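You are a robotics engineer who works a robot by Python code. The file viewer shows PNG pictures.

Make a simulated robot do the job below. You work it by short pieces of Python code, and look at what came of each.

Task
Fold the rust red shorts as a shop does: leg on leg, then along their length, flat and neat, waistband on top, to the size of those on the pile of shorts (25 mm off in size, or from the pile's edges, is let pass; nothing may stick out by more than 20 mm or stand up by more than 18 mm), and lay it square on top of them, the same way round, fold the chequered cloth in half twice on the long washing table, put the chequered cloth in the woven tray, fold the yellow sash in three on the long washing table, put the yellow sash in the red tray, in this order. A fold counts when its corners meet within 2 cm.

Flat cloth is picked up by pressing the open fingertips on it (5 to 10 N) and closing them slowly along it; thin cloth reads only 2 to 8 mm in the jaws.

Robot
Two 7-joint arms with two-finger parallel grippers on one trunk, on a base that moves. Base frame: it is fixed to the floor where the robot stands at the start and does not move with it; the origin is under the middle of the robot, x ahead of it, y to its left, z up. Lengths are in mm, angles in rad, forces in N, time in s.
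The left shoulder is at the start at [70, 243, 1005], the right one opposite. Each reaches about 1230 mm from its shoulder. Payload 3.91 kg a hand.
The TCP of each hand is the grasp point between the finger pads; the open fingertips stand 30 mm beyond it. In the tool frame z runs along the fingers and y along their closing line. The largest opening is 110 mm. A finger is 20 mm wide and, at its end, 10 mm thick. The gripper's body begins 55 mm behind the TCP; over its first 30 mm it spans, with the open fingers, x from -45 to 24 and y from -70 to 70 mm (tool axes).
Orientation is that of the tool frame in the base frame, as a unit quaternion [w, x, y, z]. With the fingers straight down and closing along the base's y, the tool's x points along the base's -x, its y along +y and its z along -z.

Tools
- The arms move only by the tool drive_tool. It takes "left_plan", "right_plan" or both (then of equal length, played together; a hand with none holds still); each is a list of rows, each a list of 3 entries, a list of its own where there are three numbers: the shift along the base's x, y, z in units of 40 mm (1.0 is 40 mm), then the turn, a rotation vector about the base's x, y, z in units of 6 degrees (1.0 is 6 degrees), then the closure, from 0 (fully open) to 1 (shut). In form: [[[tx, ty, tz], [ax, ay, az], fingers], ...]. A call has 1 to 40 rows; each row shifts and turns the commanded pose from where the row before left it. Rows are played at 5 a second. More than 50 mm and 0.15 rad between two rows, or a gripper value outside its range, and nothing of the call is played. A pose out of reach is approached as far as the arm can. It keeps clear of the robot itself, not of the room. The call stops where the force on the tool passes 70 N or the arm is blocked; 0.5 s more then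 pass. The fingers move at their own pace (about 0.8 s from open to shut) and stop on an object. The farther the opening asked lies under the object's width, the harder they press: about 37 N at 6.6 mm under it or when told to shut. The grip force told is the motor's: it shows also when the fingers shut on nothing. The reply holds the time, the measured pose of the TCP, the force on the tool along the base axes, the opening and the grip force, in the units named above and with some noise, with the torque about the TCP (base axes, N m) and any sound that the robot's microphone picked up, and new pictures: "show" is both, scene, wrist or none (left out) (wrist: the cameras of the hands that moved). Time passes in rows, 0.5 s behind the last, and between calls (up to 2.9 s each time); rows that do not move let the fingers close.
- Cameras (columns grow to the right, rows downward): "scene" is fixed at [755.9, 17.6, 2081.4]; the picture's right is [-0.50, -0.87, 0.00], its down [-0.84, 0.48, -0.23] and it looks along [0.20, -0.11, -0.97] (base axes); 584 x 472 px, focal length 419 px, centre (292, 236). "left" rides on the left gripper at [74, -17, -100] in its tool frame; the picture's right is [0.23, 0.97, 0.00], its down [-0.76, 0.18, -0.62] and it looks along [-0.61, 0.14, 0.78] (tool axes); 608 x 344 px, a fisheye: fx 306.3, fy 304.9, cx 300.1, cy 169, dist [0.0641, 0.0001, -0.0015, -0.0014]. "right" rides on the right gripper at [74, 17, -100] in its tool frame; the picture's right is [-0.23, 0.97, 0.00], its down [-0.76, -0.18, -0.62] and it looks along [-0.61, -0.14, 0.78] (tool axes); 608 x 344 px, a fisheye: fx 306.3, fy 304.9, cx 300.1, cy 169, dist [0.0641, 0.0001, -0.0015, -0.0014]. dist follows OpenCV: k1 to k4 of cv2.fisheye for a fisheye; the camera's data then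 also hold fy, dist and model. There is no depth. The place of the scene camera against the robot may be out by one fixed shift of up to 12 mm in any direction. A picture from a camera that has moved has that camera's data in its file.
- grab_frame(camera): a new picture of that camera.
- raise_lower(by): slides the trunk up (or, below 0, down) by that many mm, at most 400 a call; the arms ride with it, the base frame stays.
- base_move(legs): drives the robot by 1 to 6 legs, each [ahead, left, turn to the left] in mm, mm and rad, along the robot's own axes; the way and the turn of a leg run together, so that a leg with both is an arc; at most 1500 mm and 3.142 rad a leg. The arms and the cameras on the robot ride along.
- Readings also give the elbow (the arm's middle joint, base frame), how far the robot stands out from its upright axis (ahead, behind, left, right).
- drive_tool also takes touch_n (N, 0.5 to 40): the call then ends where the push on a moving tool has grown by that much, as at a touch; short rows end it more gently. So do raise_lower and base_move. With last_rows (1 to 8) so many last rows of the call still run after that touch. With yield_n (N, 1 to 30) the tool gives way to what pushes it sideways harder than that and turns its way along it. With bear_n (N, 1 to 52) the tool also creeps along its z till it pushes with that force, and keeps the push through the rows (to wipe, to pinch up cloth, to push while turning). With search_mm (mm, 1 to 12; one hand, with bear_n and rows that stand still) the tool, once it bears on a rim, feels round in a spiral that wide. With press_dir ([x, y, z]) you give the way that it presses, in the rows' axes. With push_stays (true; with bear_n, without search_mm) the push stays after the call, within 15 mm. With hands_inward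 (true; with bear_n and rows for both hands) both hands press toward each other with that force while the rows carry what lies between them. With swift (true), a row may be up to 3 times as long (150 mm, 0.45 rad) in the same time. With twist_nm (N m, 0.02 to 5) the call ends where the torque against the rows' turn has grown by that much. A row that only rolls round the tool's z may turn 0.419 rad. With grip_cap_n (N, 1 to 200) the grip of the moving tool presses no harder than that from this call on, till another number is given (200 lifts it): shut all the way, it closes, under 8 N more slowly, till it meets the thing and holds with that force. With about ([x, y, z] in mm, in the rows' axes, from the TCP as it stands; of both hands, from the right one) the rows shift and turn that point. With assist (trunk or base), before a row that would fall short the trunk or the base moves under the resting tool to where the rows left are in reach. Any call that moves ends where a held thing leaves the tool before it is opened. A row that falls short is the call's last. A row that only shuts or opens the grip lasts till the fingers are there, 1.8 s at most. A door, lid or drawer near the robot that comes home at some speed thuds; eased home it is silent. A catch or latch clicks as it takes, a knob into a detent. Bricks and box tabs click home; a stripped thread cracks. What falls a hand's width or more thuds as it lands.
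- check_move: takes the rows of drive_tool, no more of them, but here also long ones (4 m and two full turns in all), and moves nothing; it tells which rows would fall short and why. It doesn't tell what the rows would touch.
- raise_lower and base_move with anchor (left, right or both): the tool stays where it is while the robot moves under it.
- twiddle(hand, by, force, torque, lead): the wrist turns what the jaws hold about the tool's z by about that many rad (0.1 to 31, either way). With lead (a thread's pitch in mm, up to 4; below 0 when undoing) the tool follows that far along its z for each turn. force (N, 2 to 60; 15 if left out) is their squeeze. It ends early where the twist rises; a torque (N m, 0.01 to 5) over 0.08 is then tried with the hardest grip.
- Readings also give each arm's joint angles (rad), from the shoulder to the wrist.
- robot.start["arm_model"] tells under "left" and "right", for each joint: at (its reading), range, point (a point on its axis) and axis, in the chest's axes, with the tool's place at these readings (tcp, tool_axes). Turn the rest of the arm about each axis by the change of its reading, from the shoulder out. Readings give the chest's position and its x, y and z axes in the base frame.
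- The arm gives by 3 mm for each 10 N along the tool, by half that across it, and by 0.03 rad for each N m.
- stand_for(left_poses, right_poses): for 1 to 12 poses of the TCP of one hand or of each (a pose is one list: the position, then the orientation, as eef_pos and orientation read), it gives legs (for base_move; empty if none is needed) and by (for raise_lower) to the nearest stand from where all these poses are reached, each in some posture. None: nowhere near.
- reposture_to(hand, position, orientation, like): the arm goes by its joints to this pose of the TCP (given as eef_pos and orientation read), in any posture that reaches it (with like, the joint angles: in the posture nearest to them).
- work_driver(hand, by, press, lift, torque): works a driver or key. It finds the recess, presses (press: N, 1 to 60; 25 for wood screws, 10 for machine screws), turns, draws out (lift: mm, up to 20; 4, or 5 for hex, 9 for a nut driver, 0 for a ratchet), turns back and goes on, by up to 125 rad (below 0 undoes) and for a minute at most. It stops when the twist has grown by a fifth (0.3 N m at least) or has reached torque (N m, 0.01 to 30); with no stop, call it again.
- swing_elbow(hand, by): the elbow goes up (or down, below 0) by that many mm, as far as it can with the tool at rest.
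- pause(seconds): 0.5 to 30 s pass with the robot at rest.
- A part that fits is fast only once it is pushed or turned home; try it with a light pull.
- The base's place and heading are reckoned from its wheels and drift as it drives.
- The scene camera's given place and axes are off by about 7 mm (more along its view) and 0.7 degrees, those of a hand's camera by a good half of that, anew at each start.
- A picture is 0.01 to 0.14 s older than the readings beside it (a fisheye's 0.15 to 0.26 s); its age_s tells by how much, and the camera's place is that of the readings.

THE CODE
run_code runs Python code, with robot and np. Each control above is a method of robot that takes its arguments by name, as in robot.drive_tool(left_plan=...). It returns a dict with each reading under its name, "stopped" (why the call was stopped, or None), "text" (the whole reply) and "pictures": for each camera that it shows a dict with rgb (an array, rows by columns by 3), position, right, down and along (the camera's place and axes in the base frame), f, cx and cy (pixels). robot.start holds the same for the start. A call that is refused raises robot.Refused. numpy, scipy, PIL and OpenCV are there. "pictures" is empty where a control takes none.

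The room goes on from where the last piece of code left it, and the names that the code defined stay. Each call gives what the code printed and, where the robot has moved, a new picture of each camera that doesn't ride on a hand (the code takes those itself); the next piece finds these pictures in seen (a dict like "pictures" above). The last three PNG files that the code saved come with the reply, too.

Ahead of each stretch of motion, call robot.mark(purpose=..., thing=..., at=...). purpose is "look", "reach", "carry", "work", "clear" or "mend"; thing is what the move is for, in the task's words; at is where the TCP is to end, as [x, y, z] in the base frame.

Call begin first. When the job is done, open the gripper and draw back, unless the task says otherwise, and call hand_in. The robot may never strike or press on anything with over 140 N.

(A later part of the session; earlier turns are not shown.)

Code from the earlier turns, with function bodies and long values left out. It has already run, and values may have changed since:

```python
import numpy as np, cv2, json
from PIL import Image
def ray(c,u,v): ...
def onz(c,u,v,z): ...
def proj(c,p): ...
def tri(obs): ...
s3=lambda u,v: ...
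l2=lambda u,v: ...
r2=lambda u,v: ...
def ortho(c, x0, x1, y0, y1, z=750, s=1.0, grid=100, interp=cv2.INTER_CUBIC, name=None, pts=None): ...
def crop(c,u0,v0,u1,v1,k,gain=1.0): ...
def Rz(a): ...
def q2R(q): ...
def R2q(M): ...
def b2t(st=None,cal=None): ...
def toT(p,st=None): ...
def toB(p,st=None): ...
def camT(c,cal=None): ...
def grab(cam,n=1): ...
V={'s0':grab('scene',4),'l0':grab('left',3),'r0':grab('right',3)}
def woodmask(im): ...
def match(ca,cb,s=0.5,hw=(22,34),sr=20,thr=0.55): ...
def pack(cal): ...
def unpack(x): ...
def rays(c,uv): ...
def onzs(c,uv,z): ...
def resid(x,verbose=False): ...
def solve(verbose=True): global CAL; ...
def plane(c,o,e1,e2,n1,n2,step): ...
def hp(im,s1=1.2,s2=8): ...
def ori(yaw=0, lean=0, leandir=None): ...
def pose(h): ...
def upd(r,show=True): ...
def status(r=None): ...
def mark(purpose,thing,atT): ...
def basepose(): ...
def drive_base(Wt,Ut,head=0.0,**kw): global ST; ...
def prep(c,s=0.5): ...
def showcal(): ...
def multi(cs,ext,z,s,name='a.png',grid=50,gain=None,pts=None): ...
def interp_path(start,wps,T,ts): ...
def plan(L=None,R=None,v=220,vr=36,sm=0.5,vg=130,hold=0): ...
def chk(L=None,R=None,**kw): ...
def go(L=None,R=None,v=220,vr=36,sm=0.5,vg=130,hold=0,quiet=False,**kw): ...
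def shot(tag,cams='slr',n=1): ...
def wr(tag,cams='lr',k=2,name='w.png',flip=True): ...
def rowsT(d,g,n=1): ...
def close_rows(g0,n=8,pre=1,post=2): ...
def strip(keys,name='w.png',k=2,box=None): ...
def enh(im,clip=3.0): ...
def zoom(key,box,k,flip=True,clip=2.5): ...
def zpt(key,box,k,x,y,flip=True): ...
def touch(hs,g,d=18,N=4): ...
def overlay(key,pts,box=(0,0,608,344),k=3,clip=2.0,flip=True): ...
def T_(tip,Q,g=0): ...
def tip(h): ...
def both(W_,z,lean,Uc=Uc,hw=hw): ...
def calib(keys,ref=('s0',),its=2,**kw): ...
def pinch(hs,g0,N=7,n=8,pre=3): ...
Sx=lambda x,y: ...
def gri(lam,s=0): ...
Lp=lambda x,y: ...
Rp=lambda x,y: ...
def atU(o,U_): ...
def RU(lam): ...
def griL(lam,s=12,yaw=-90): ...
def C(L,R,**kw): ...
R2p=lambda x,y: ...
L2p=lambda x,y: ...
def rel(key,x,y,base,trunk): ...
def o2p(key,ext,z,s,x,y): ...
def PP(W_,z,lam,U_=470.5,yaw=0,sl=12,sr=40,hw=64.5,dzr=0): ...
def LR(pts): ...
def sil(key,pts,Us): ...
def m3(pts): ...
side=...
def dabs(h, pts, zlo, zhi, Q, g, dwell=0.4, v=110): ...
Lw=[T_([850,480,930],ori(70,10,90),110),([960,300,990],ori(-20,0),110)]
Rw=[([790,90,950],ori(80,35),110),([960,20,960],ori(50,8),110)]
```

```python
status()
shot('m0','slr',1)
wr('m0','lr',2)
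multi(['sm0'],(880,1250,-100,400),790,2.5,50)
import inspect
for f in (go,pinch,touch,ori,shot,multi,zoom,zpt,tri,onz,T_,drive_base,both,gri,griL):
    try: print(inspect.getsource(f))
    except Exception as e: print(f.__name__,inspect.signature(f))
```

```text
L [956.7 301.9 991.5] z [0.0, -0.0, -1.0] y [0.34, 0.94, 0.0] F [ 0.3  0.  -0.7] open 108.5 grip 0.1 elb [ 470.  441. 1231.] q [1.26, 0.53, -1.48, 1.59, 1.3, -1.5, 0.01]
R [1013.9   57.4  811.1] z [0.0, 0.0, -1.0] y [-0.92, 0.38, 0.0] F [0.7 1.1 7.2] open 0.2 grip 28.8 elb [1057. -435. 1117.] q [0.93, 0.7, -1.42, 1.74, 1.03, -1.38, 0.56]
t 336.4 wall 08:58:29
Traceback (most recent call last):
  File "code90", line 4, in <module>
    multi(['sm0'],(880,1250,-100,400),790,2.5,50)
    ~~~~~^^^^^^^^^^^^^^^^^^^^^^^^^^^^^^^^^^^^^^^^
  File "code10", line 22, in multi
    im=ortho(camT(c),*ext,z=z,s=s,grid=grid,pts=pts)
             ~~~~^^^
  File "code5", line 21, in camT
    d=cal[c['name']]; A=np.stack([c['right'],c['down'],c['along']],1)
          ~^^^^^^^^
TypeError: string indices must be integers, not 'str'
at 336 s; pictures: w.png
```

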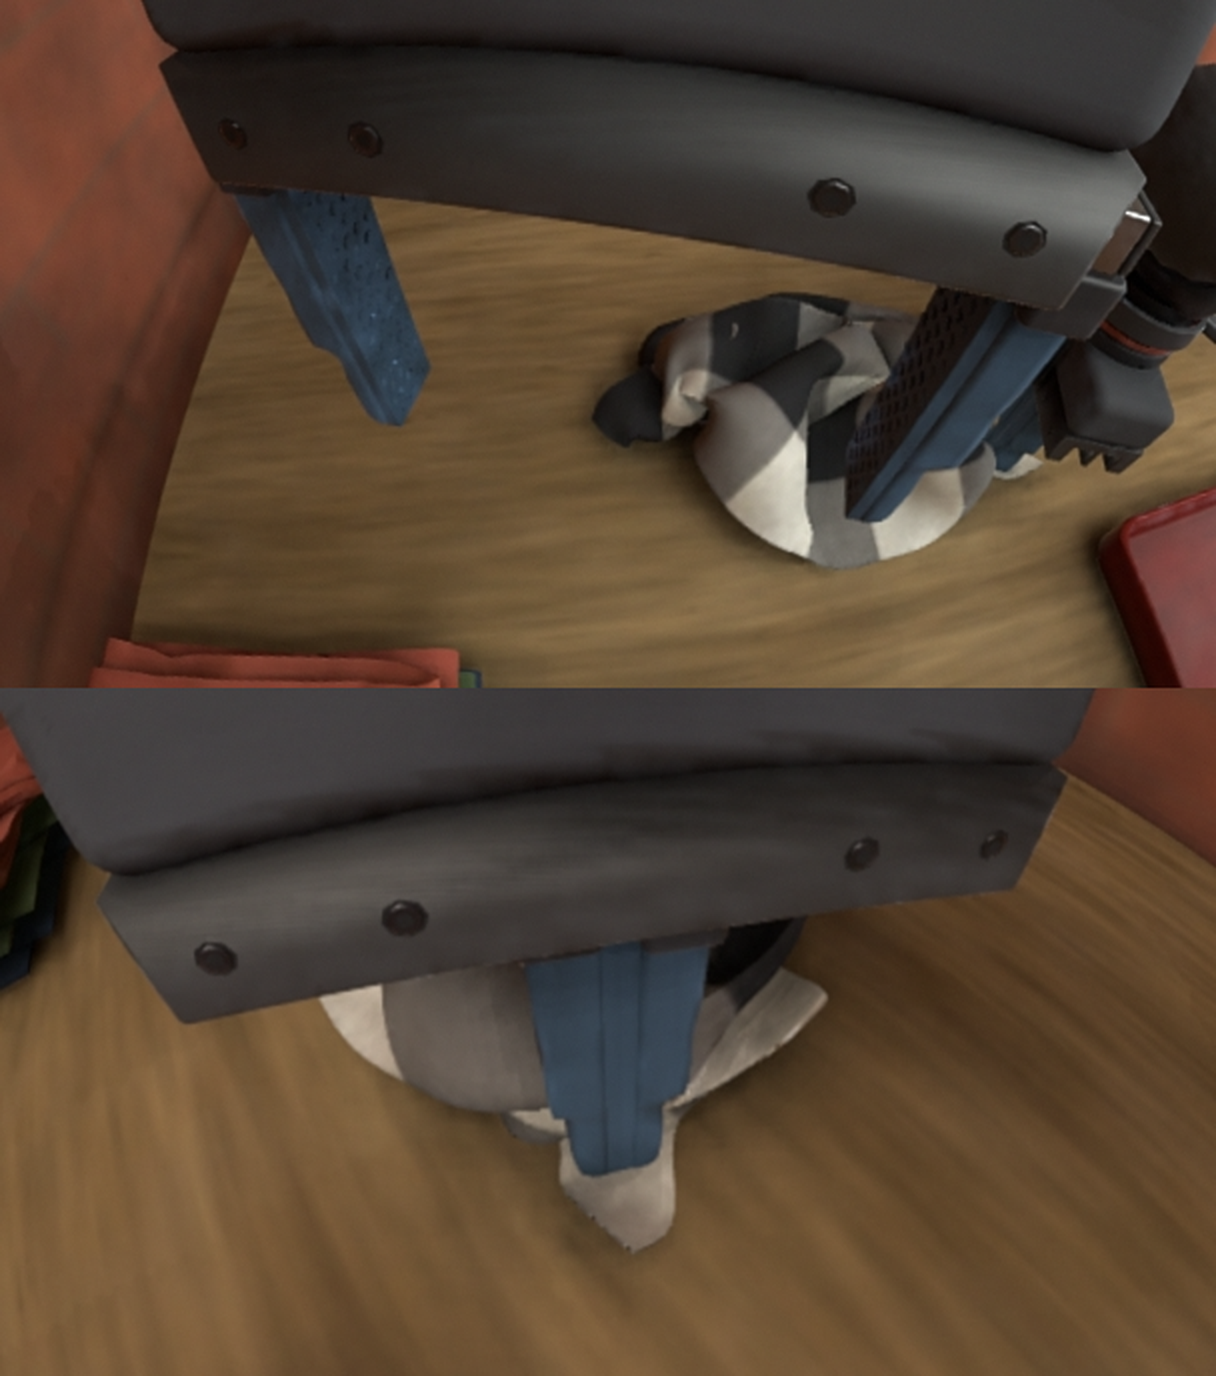

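```python
import inspect
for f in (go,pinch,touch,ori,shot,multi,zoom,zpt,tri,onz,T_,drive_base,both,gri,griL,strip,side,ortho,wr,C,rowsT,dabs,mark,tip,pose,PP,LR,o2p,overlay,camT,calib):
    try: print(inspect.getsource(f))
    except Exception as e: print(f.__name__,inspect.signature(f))
multi([V['sm0']],(500,1400,-1200,640),790,1.0,100)
```

```text
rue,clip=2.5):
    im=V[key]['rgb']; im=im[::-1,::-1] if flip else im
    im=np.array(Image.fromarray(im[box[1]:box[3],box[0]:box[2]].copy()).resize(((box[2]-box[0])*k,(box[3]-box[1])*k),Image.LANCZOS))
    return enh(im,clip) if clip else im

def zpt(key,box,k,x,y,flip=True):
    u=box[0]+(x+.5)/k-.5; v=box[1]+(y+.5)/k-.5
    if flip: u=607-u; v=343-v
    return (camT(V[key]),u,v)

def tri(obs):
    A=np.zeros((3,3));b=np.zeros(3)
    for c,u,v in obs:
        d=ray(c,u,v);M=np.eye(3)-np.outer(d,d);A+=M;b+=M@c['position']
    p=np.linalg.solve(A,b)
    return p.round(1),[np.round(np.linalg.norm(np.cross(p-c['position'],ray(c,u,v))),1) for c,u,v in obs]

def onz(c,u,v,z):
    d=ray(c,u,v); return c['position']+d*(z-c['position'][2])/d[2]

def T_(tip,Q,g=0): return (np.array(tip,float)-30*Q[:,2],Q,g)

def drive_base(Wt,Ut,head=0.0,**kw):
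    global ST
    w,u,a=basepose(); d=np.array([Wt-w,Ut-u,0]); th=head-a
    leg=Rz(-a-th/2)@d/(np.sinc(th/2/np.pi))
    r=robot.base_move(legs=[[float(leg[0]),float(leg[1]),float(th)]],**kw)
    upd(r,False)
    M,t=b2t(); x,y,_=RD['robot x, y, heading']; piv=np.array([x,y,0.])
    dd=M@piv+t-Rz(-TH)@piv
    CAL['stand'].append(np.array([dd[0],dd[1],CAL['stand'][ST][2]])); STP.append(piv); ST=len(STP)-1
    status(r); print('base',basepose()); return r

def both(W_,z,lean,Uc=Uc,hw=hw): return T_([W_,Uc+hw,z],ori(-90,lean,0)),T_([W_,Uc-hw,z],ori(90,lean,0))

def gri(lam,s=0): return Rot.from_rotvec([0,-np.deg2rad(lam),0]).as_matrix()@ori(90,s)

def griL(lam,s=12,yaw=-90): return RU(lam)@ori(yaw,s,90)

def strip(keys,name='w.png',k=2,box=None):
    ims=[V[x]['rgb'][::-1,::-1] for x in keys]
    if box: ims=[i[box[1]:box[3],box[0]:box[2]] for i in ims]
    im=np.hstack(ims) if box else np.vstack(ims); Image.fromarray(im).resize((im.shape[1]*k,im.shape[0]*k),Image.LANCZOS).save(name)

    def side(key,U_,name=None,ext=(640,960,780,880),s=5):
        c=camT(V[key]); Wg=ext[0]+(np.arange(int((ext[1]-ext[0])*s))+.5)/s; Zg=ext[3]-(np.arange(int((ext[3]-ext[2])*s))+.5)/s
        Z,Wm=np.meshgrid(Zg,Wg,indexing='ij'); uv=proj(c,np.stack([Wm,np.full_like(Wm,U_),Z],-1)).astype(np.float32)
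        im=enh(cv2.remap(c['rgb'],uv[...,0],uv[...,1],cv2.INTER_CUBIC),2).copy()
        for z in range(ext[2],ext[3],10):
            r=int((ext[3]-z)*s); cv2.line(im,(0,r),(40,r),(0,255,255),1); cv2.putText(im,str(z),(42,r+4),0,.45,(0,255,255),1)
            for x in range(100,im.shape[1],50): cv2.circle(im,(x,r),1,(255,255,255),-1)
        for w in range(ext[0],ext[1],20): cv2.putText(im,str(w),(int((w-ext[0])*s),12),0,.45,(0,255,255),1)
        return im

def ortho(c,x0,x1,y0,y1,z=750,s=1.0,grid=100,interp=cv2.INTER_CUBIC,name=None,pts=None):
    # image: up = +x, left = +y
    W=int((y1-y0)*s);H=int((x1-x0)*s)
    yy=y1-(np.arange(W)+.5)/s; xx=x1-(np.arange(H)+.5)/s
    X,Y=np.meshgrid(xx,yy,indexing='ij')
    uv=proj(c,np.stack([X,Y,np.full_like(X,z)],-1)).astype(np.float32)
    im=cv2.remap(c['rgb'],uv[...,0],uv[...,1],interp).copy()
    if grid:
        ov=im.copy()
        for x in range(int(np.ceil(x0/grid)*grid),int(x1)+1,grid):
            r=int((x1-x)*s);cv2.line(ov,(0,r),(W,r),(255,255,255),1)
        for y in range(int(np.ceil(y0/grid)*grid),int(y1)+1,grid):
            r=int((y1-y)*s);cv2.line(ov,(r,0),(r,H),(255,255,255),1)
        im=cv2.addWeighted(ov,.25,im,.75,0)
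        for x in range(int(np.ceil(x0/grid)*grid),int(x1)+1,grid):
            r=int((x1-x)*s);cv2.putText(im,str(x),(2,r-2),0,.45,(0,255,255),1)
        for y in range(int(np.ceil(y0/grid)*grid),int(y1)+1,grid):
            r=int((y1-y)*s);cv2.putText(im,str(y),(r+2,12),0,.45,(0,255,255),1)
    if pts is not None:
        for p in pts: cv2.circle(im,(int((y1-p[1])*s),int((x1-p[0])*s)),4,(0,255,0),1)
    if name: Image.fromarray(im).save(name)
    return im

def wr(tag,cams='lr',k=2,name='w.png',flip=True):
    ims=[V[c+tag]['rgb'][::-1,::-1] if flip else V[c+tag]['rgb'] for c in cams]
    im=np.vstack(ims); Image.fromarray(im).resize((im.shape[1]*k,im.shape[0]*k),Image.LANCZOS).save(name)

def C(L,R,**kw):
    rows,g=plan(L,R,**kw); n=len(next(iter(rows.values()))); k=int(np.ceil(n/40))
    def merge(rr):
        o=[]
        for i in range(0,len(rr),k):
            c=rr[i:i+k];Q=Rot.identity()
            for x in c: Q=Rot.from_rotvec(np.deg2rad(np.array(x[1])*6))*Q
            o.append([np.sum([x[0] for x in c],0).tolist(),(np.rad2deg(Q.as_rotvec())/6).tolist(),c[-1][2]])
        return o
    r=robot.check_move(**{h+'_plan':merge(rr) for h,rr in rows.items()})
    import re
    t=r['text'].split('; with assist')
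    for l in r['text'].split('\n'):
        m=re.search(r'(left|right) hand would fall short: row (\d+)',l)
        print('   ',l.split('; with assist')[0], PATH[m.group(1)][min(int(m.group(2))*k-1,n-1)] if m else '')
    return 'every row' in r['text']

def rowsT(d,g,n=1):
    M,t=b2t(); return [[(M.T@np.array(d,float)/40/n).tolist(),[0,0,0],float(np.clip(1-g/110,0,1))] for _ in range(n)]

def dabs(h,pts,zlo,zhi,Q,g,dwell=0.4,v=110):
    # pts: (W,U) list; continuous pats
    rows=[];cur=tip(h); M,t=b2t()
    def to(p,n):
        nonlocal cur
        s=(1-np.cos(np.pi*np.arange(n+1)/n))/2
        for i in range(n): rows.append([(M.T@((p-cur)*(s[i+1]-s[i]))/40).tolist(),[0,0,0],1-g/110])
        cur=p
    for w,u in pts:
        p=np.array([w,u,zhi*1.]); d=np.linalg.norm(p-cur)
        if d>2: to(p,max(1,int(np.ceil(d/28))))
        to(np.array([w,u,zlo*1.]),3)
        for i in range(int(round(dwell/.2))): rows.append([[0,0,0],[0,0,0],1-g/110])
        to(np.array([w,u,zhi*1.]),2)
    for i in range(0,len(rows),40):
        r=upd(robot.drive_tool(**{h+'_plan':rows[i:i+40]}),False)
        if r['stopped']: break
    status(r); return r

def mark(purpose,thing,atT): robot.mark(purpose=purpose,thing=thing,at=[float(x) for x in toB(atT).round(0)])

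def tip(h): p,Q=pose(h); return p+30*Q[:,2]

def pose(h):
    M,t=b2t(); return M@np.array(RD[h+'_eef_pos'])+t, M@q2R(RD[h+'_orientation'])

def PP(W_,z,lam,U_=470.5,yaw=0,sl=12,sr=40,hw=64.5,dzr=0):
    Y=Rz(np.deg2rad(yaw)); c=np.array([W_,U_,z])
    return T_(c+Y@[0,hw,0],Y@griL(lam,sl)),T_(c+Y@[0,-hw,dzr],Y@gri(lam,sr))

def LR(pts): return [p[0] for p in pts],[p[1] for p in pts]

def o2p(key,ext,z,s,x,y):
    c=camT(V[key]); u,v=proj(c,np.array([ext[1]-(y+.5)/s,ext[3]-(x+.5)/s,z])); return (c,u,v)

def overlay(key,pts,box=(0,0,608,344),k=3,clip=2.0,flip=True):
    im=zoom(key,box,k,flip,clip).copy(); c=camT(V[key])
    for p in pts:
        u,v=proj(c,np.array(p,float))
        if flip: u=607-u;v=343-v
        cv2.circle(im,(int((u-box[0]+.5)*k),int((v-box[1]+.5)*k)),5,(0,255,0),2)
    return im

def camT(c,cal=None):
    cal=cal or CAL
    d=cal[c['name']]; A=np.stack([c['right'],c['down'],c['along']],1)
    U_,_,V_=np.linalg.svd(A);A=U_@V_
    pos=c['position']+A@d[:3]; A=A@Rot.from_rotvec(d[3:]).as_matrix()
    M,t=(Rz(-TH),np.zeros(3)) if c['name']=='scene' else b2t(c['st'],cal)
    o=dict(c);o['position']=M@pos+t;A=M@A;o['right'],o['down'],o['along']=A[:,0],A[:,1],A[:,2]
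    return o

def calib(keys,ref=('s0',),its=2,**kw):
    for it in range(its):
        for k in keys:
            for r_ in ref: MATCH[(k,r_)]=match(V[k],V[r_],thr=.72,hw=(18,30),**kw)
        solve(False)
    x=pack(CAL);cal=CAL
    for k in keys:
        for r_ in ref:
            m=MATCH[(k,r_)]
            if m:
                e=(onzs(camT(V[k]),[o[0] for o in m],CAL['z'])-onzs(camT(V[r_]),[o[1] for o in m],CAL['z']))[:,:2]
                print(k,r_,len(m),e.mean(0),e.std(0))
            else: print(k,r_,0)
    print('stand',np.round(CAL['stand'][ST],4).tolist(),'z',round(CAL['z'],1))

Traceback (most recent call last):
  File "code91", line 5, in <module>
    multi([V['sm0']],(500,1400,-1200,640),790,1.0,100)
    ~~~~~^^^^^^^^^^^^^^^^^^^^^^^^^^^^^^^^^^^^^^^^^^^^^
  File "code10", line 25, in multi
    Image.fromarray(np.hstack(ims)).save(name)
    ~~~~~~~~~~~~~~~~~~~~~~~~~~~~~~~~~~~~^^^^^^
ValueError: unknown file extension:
at 336 s; pictures: none, as the robot has not moved
```

```python
ortho(camT(V['sm0']),100,1400,-1200,640,z=790,s=1.0,grid=100,name='a.png');
```

```text
at 336 s; pictures: a.png
```

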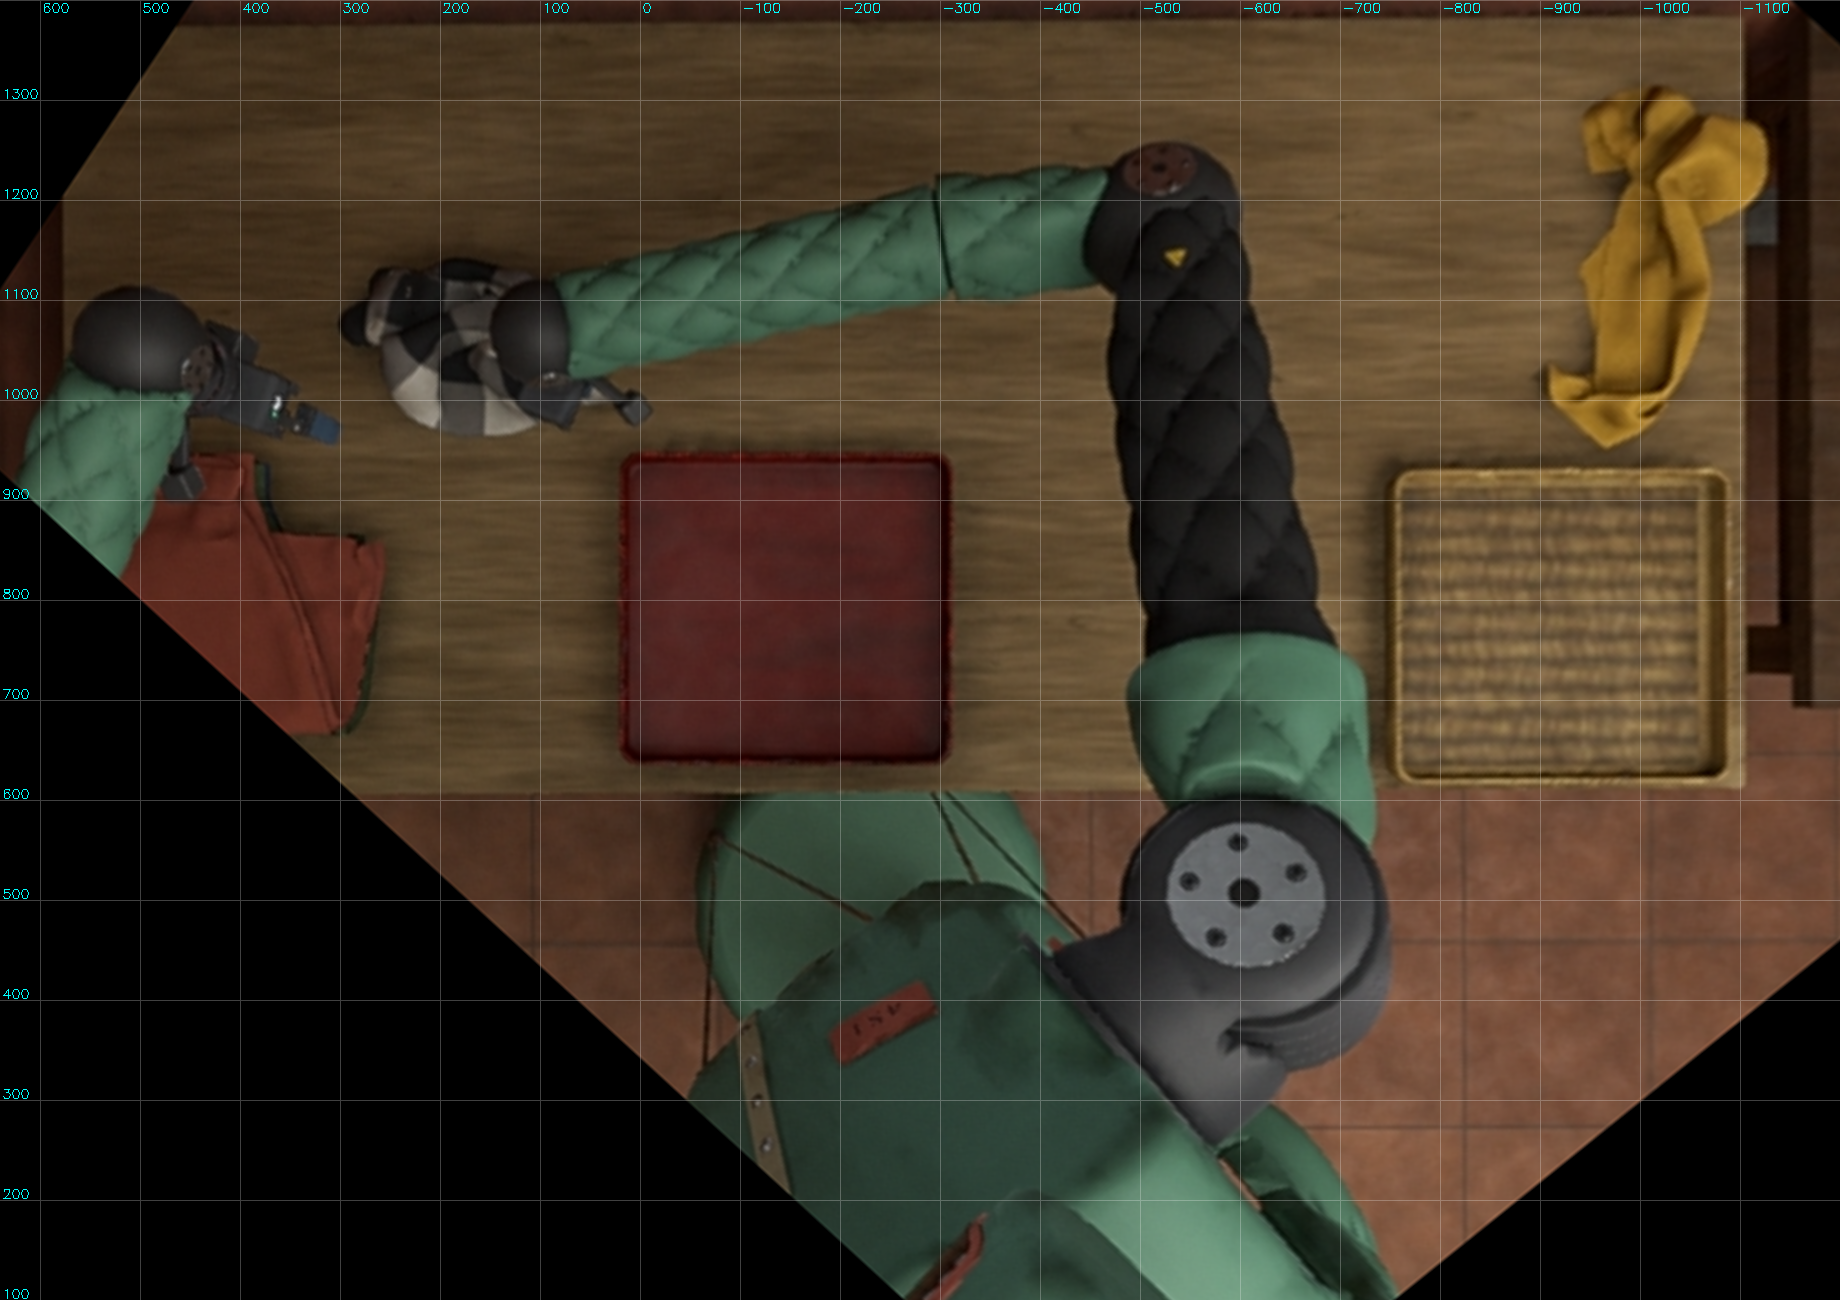

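```python
mark('mend','chequered cloth',[1010,50,870])
p,Q=pose('right')
go(R=[(p+[0,0,25],Q,0),([1010,50,870],Q,0)],v=120)
shot('m1','slr',1)
wr('m1','lr',2)
multi([V['rm1'],V['lm1'],V['sm1']],(930,1180,-20,320),783,1.9,grid=50)
```

```text
> right joints allow a turn about the tool's z of: [2.967, -3.665]
L [957.  301.9 991.3] z [0.0, 0.0, -1.0] y [0.34, 0.94, 0.0] F [-0.4  1.1  0.2] open 108.5 grip 0.1 elb [ 470.  441. 1232.] q [1.26, 0.53, -1.48, 1.6, 1.3, -1.5, 0.02]
R [1009.4   49.3  866.6] z [0.0, -0.0, -1.0] y [-0.92, 0.38, -0.0] F [ 0.1  0.1 -0.4] open 0.2 grip 28.5 elb [1067. -446. 1143.] q [0.96, 0.74, -1.38, 1.83, 1.07, -1.45, 0.59]
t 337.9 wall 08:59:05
at 338 s; pictures: scene, w.png, a.png
```

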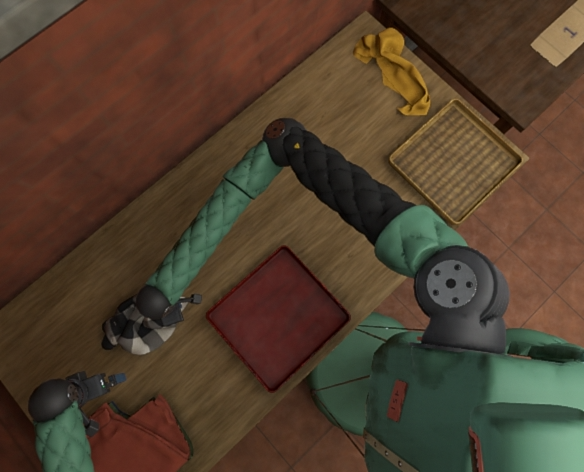

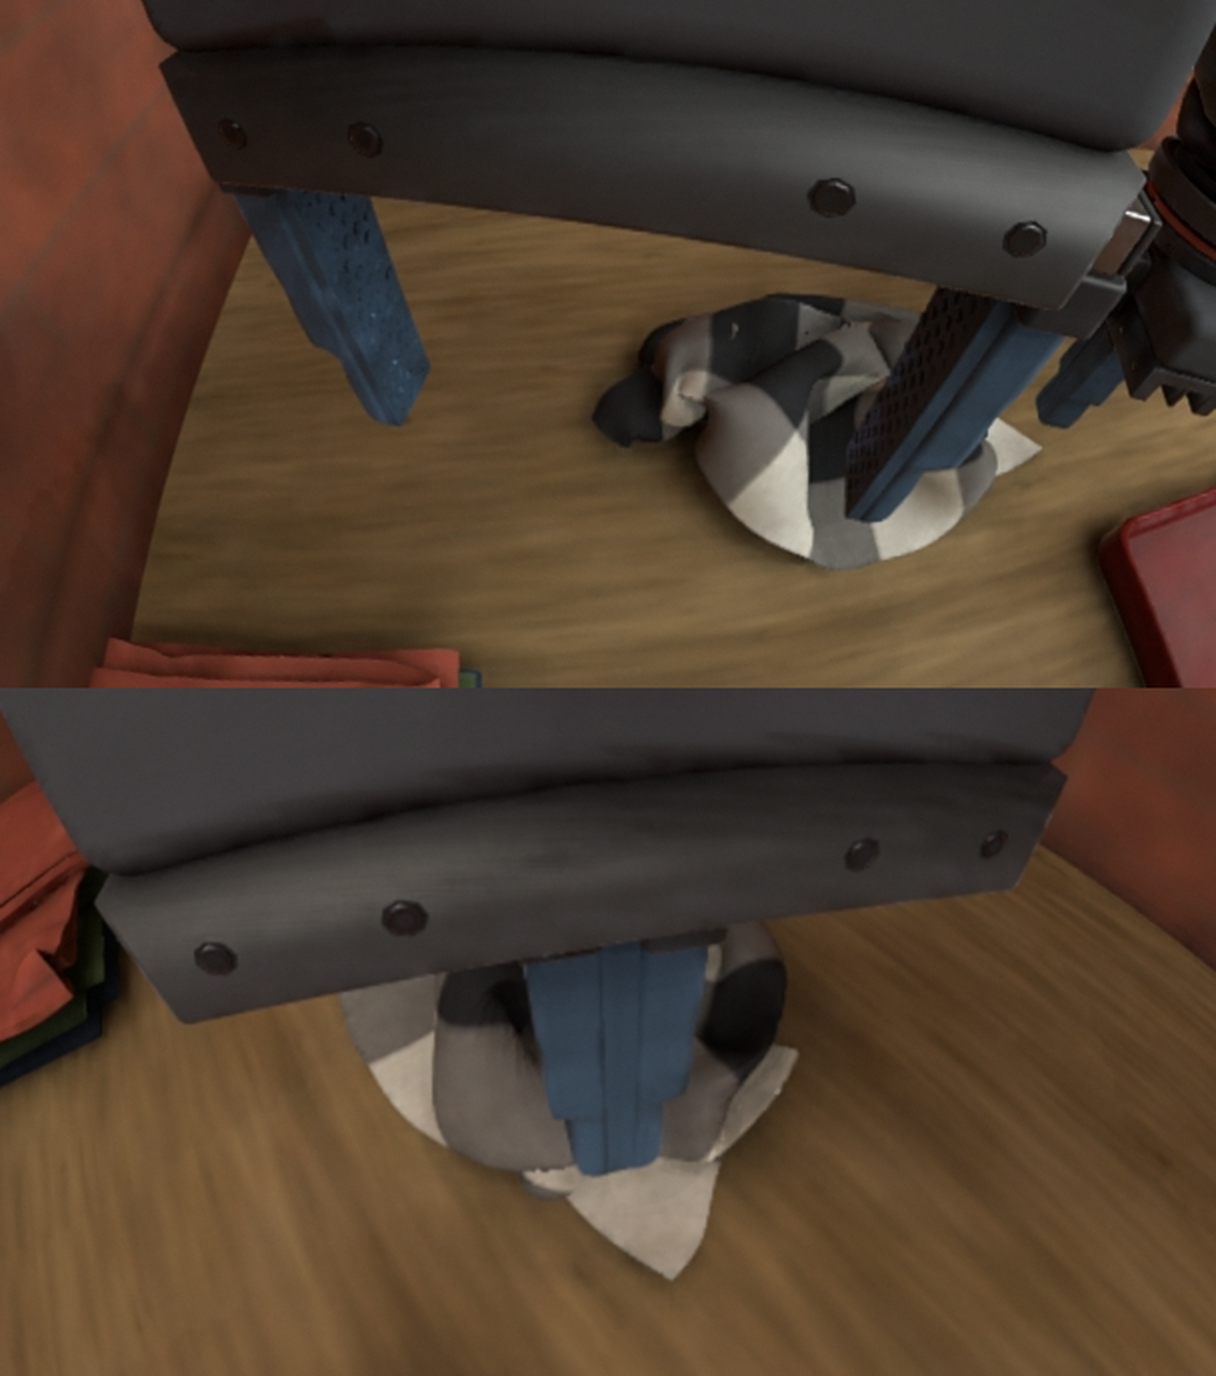

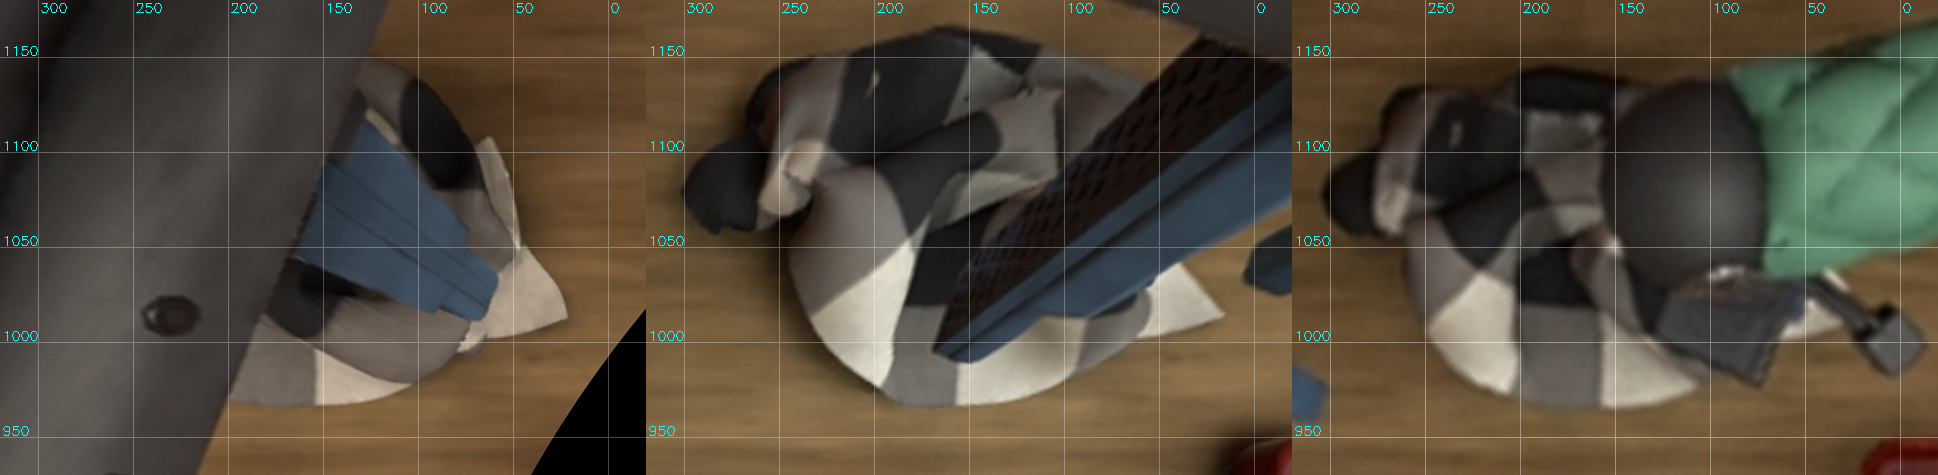

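```python
shot('m1','lr',4)
a=zoom('rm1',(230,120,430,320),4); b=zoom('lm1',(400,130,600,330),4)
Image.fromarray(np.hstack([a,b])).save('w.png')
print([k for k in V.keys()][-30:])
```

```text
['s48', 'l48', 'r48', 's49', 'l49', 'r49', 's50', 'l50', 'r50', 's51', 'l51', 'r51', 'r52', 'l53', 'r53', 'l54', 'r54', 'l55', 'r55', 's56', 'l56', 'r56', 'r57', 'r58', 'sm0', 'lm0', 'rm0', 'sm1', 'lm1', 'rm1']
at 338 s; pictures: w.png
```

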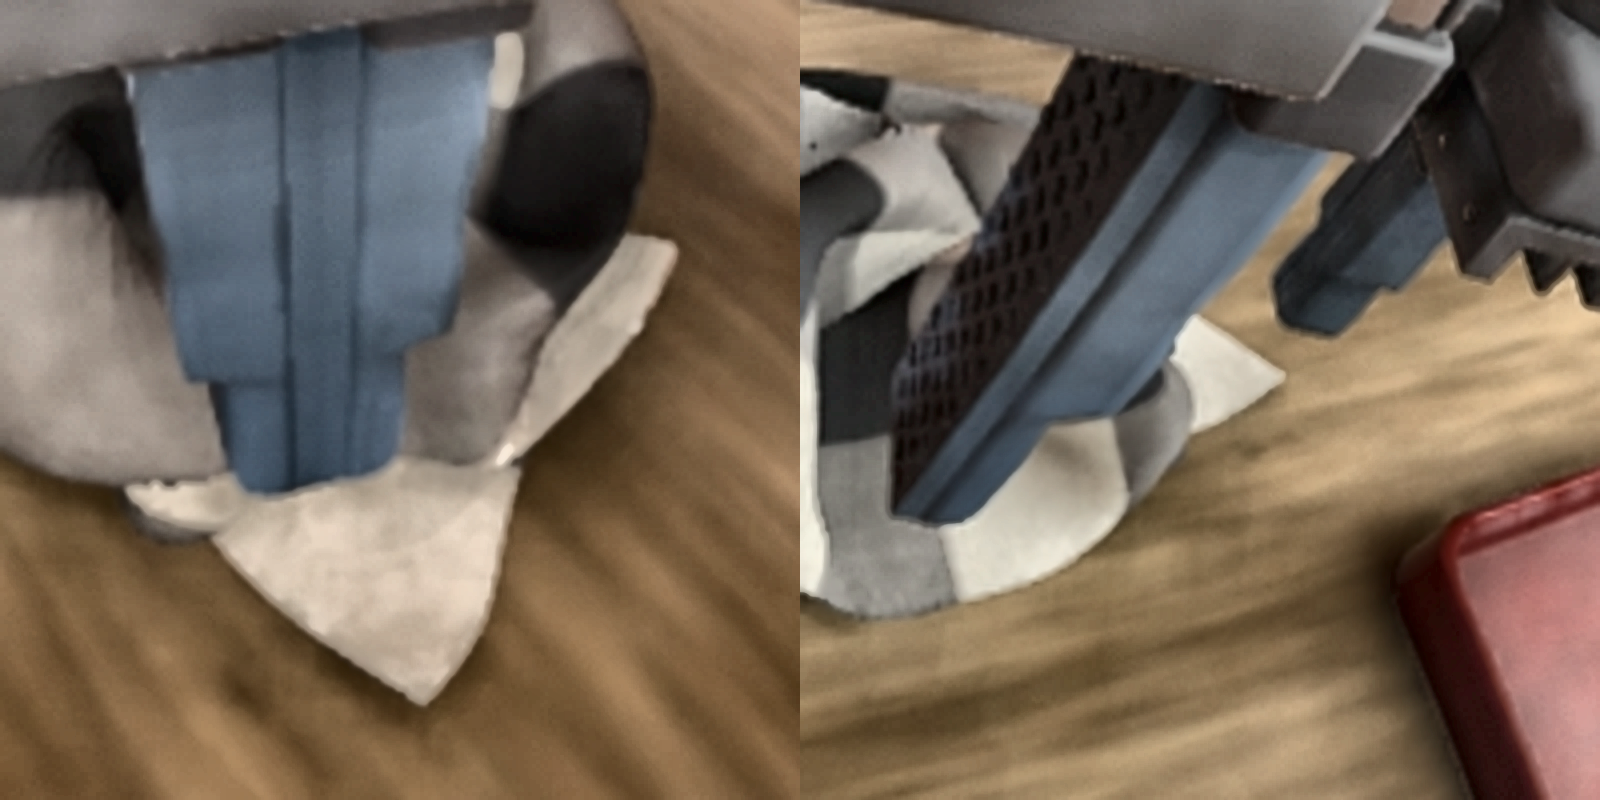

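```python
print(tri([zpt('rm1',(230,120),4,425,706),zpt('lm1',(400,130),4,1287-800,375)]))
for k in ['s56','l56','r56','r57','r58','l55','r55','r54','l54']:
    print(k,camT(V[k])['position'].round(0))
ims=[zoom(k,(150,90,470,344),2,True,2.0) for k in ['l56','r56','r57','r58','l55','r55']]
Image.fromarray(np.vstack([np.hstack(ims[:3]),np.hstack(ims[3:])])).save('w.png')
multi([V['s56'],V['l56']],(930,1180,-20,320),800,2.9,grid=50)
```

```text
(array([1011.5,   19.8,  788.7]), [np.float64(0.0), np.float64(0.0)])
s56 [ 737. -144. 2082.]
l56 [ 884.  311. 1091.]
r56 [ 893.  -35. 1052.]
r57 [972.  -4. 917.]
r58 [971.  -5. 913.]
l55 [847. 454. 963.]
r55 [688.  28. 884.]
r54 [687.  30. 885.]
l54 [606. 350. 986.]
at 338 s; pictures: w.png, a.png
```

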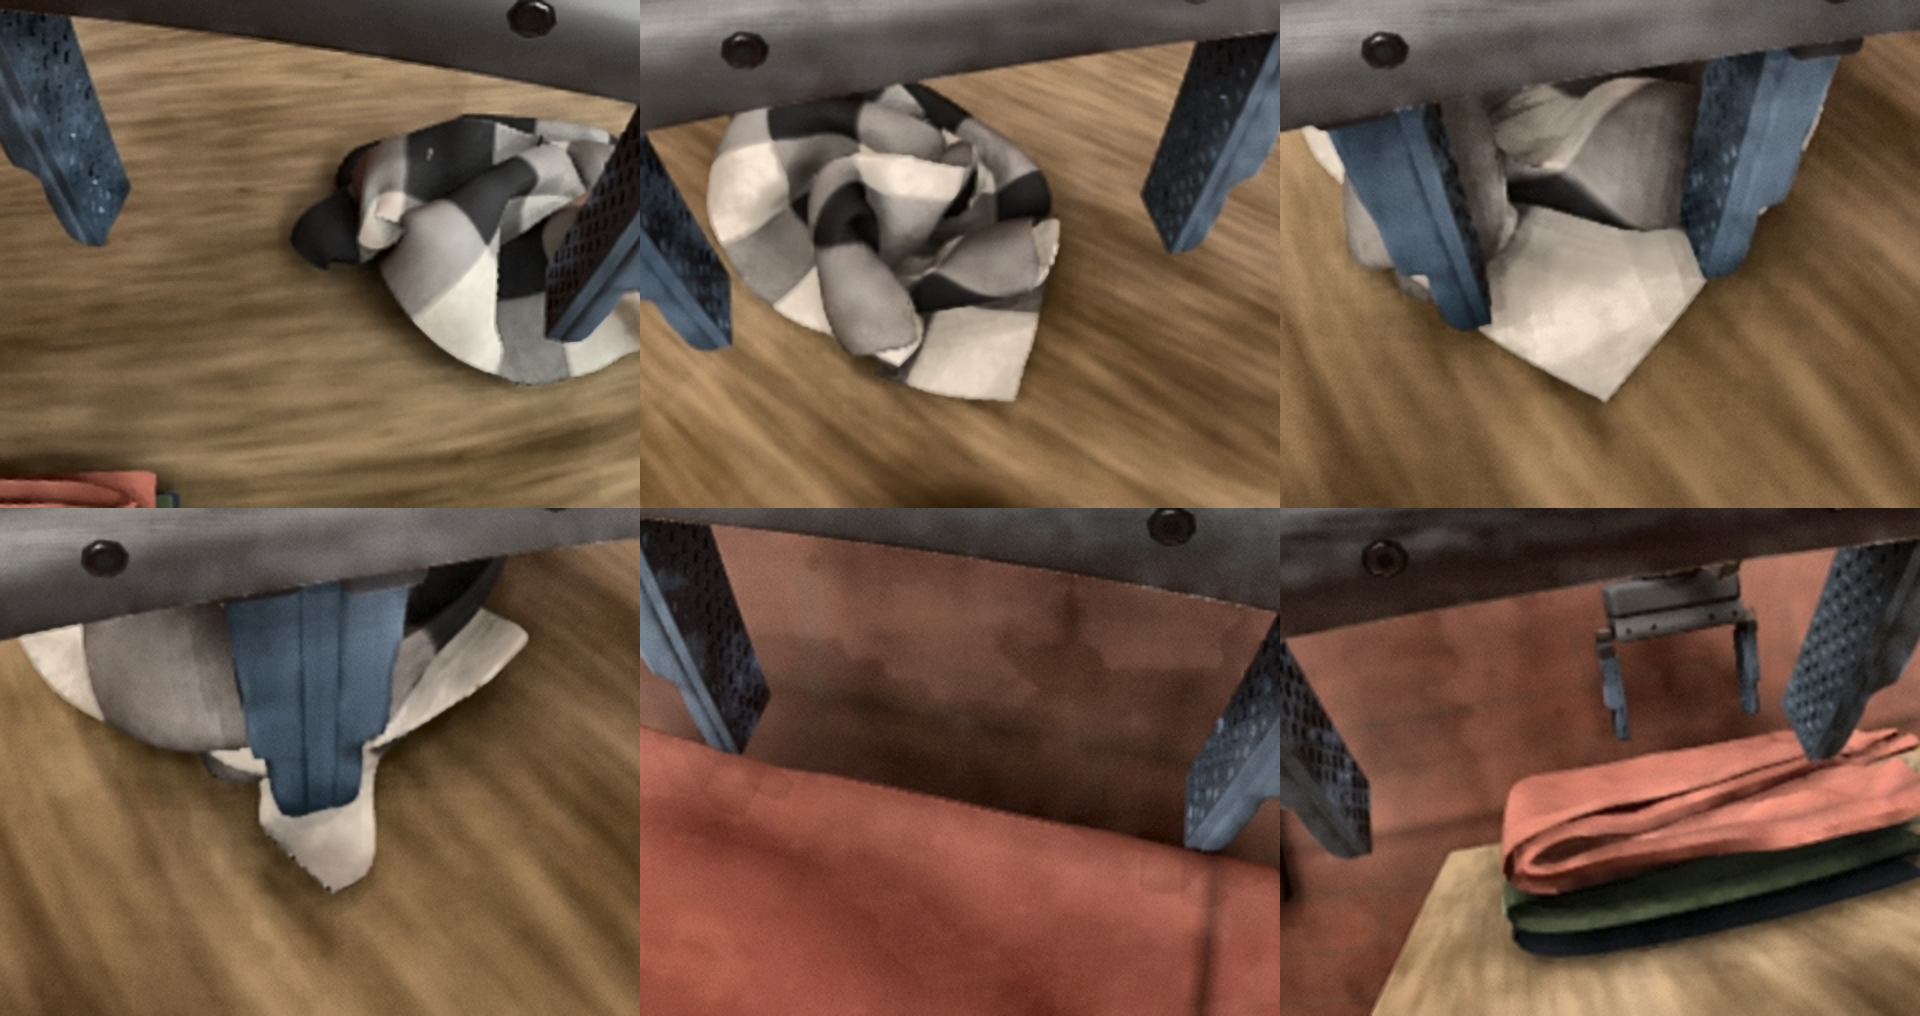

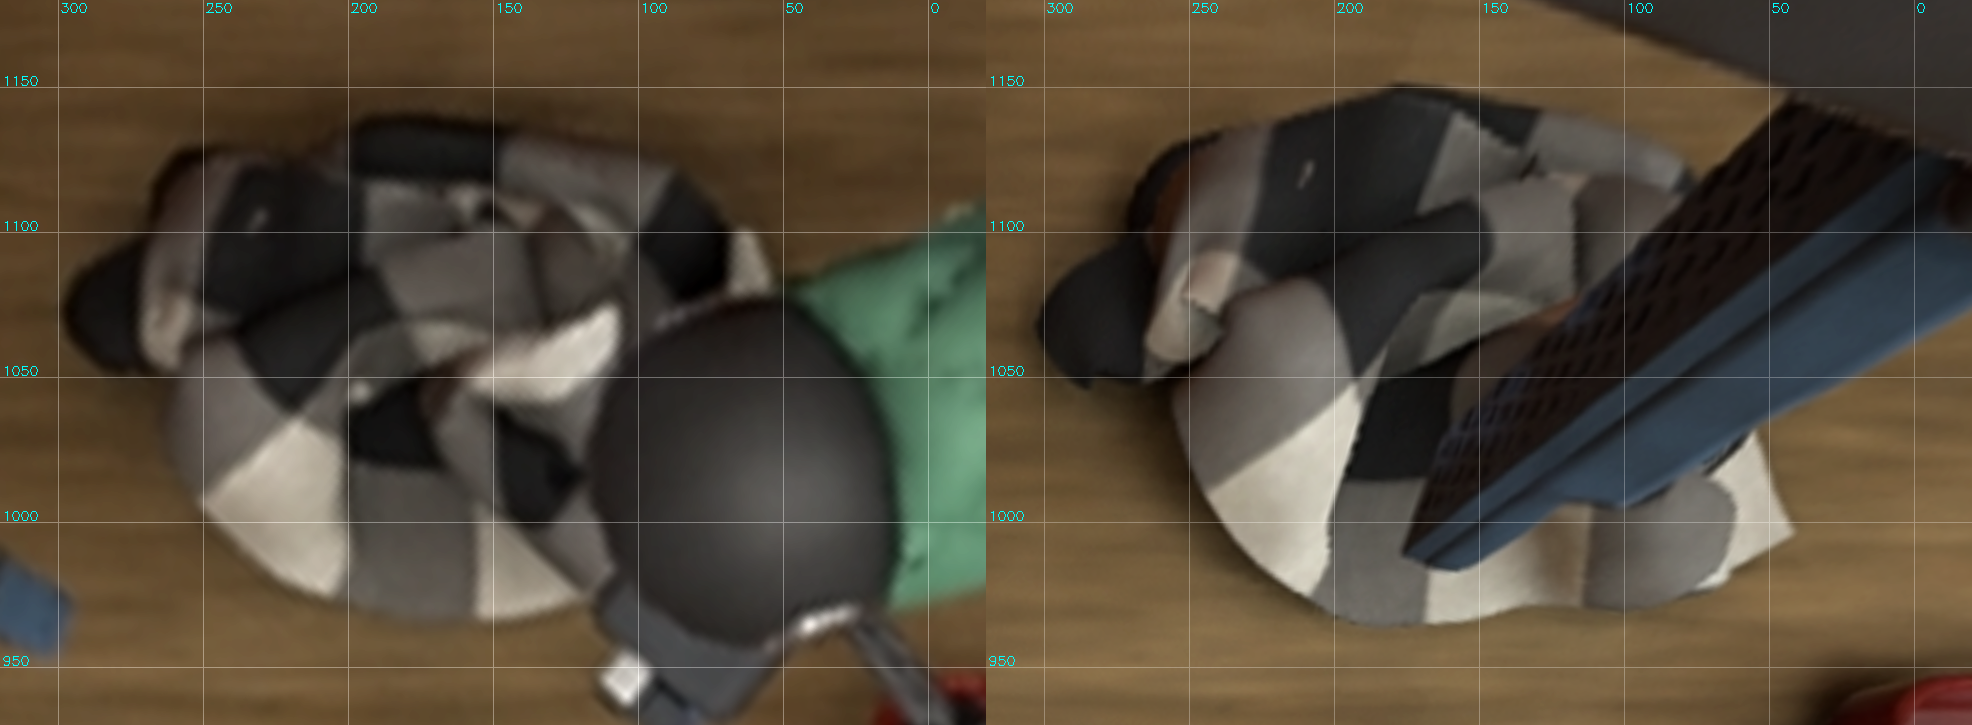

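```python
mark('mend','chequered cloth',[1032,70,812])
Q=ori(68)
go(R=[([1022,58,858],Q,72),([1032,70,840],Q,72),([1032,70,816],Q,72)],v=[100,80,60])
shot('m2','r',1)
pinch('right',72,N=8)
shot('m3','slr',1)
strip(['rm2','rm3'])
```

```text
> right joints allow a turn about the tool's z of: [3.491, -3.665]
L [956.8 302.1 991.3] z [0.0, 0.0, -1.0] y [0.34, 0.94, 0.0] F [ 0.   0.2 -0.3] open 108.5 grip 0.0 elb [ 468.  441. 1232.] q [1.26, 0.53, -1.48, 1.6, 1.3, -1.5, 0.02]
R [1032.4   72.4  818.3] z [-0.01, 0.0, -1.0] y [-0.93, 0.37, 0.01] F [ 0.8  0.4 -0.1] open 71.2 grip 0.1 elb [1057. -421. 1119.] q [0.95, 0.68, -1.41, 1.69, 1.06, -1.39, 0.52]
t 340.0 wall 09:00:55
  > right joints allow a turn about the tool's z of: [3.491, -3.665]
L [956.7 302.1 991.3] z [0.0, -0.0, -1.0] y [0.34, 0.94, 0.0] F [ 0.2 -0.5  0.2] open 108.5 grip 0.1 elb [ 470.  440. 1234.] q [1.26, 0.53, -1.48, 1.59, 1.3, -1.5, 0.01]
R [1032.4   72.8  814.5] z [-0.0, 0.0, -1.0] y [-0.93, 0.37, 0.0] F [-1.5 -1.8 10. ] open 6.0 grip 36.7 elb [1060. -422. 1118.] q [0.94, 0.68, -1.4, 1.68, 1.05, -1.39, 0.52]
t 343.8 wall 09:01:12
at 344 s; pictures: scene, w.png
```

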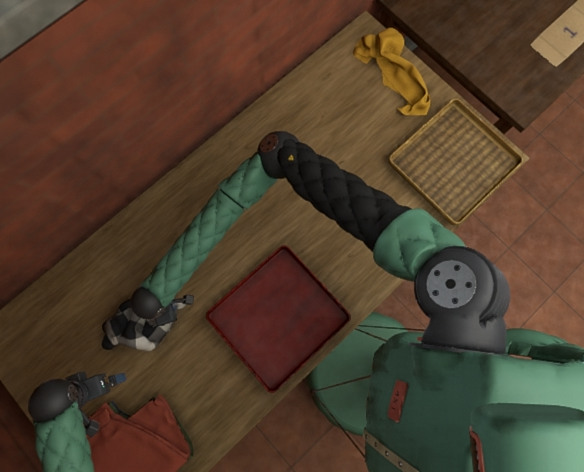

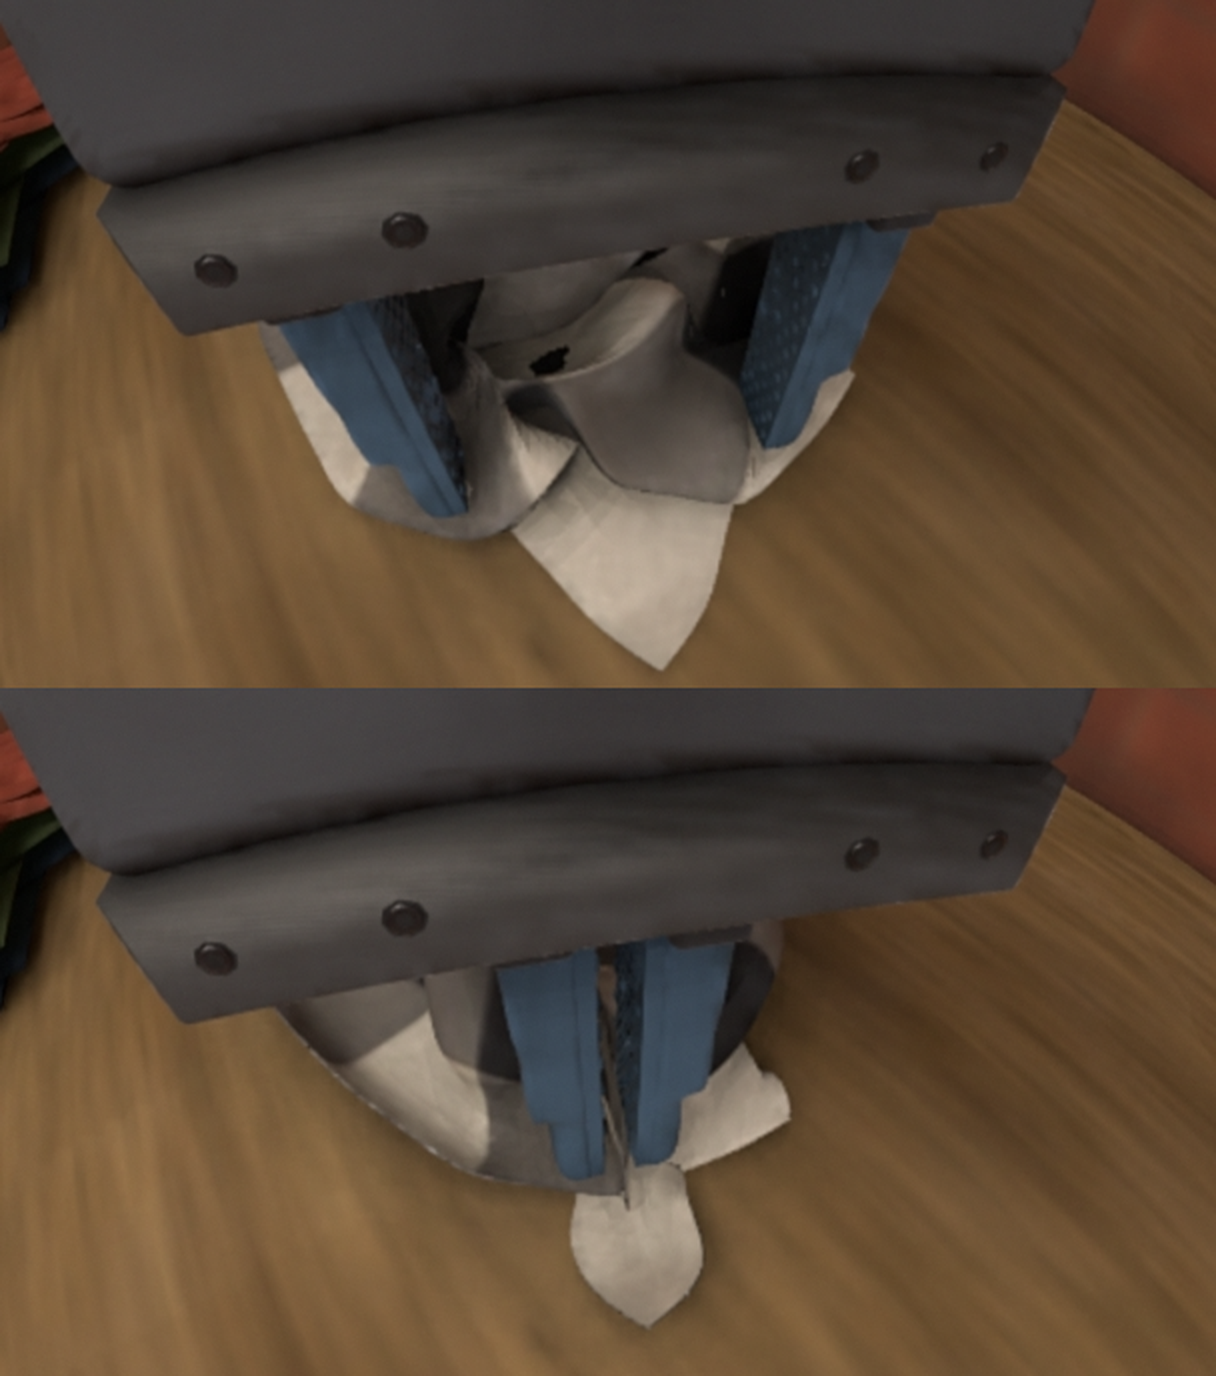

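```python
Q=ori(68)
R=[([1034,76,880],Q,0),([1050,80,1100],Q,0),([1050,0,1330],Q,0),([1040,-60,1450],Q,0)]
L=[([940,300,1000],ori(-20,5),100),([880,250,1020],ori(-25,35),90),([810,160,1030],ori(-30,65),80),([770,100,1030],ori(-30,80),70)]
if C(L,R):
    mark('carry','chequered cloth',[1040,-60,1450])
    go(L,R,v=[120,200,200,160])
    shot('c1','slr',1); wr('c1','lr',2)
```

```text
every row is in reach 
  > left joints allow a turn about the tool's z of: [5.585, -3.84]
  > right joints allow a turn about the tool's z of: [2.443, -3.491]
L [ 772.3  101.1 1030.8] z [0.85, -0.49, -0.17] y [0.5, 0.87, -0.0] F [-0.5 -0.3 -0.5] open 70.2 grip 0.0 elb [ 150.  407. 1095.] q [0.57, 0.95, -1.17, 2.26, 0.98, -0.16, -0.12]
R [1040.   -62.5 1446.7] z [-0.0, -0.0, -1.0] y [-0.93, 0.37, 0.0] F [ 0.1 -0.1 -0.9] open 3.2 grip 37.3 elb [1096. -541. 1483.] q [1.89, 0.98, -1.42, 2.0, 1.91, -1.86, 0.59]
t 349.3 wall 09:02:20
at 350 s; pictures: scene, w.png
```

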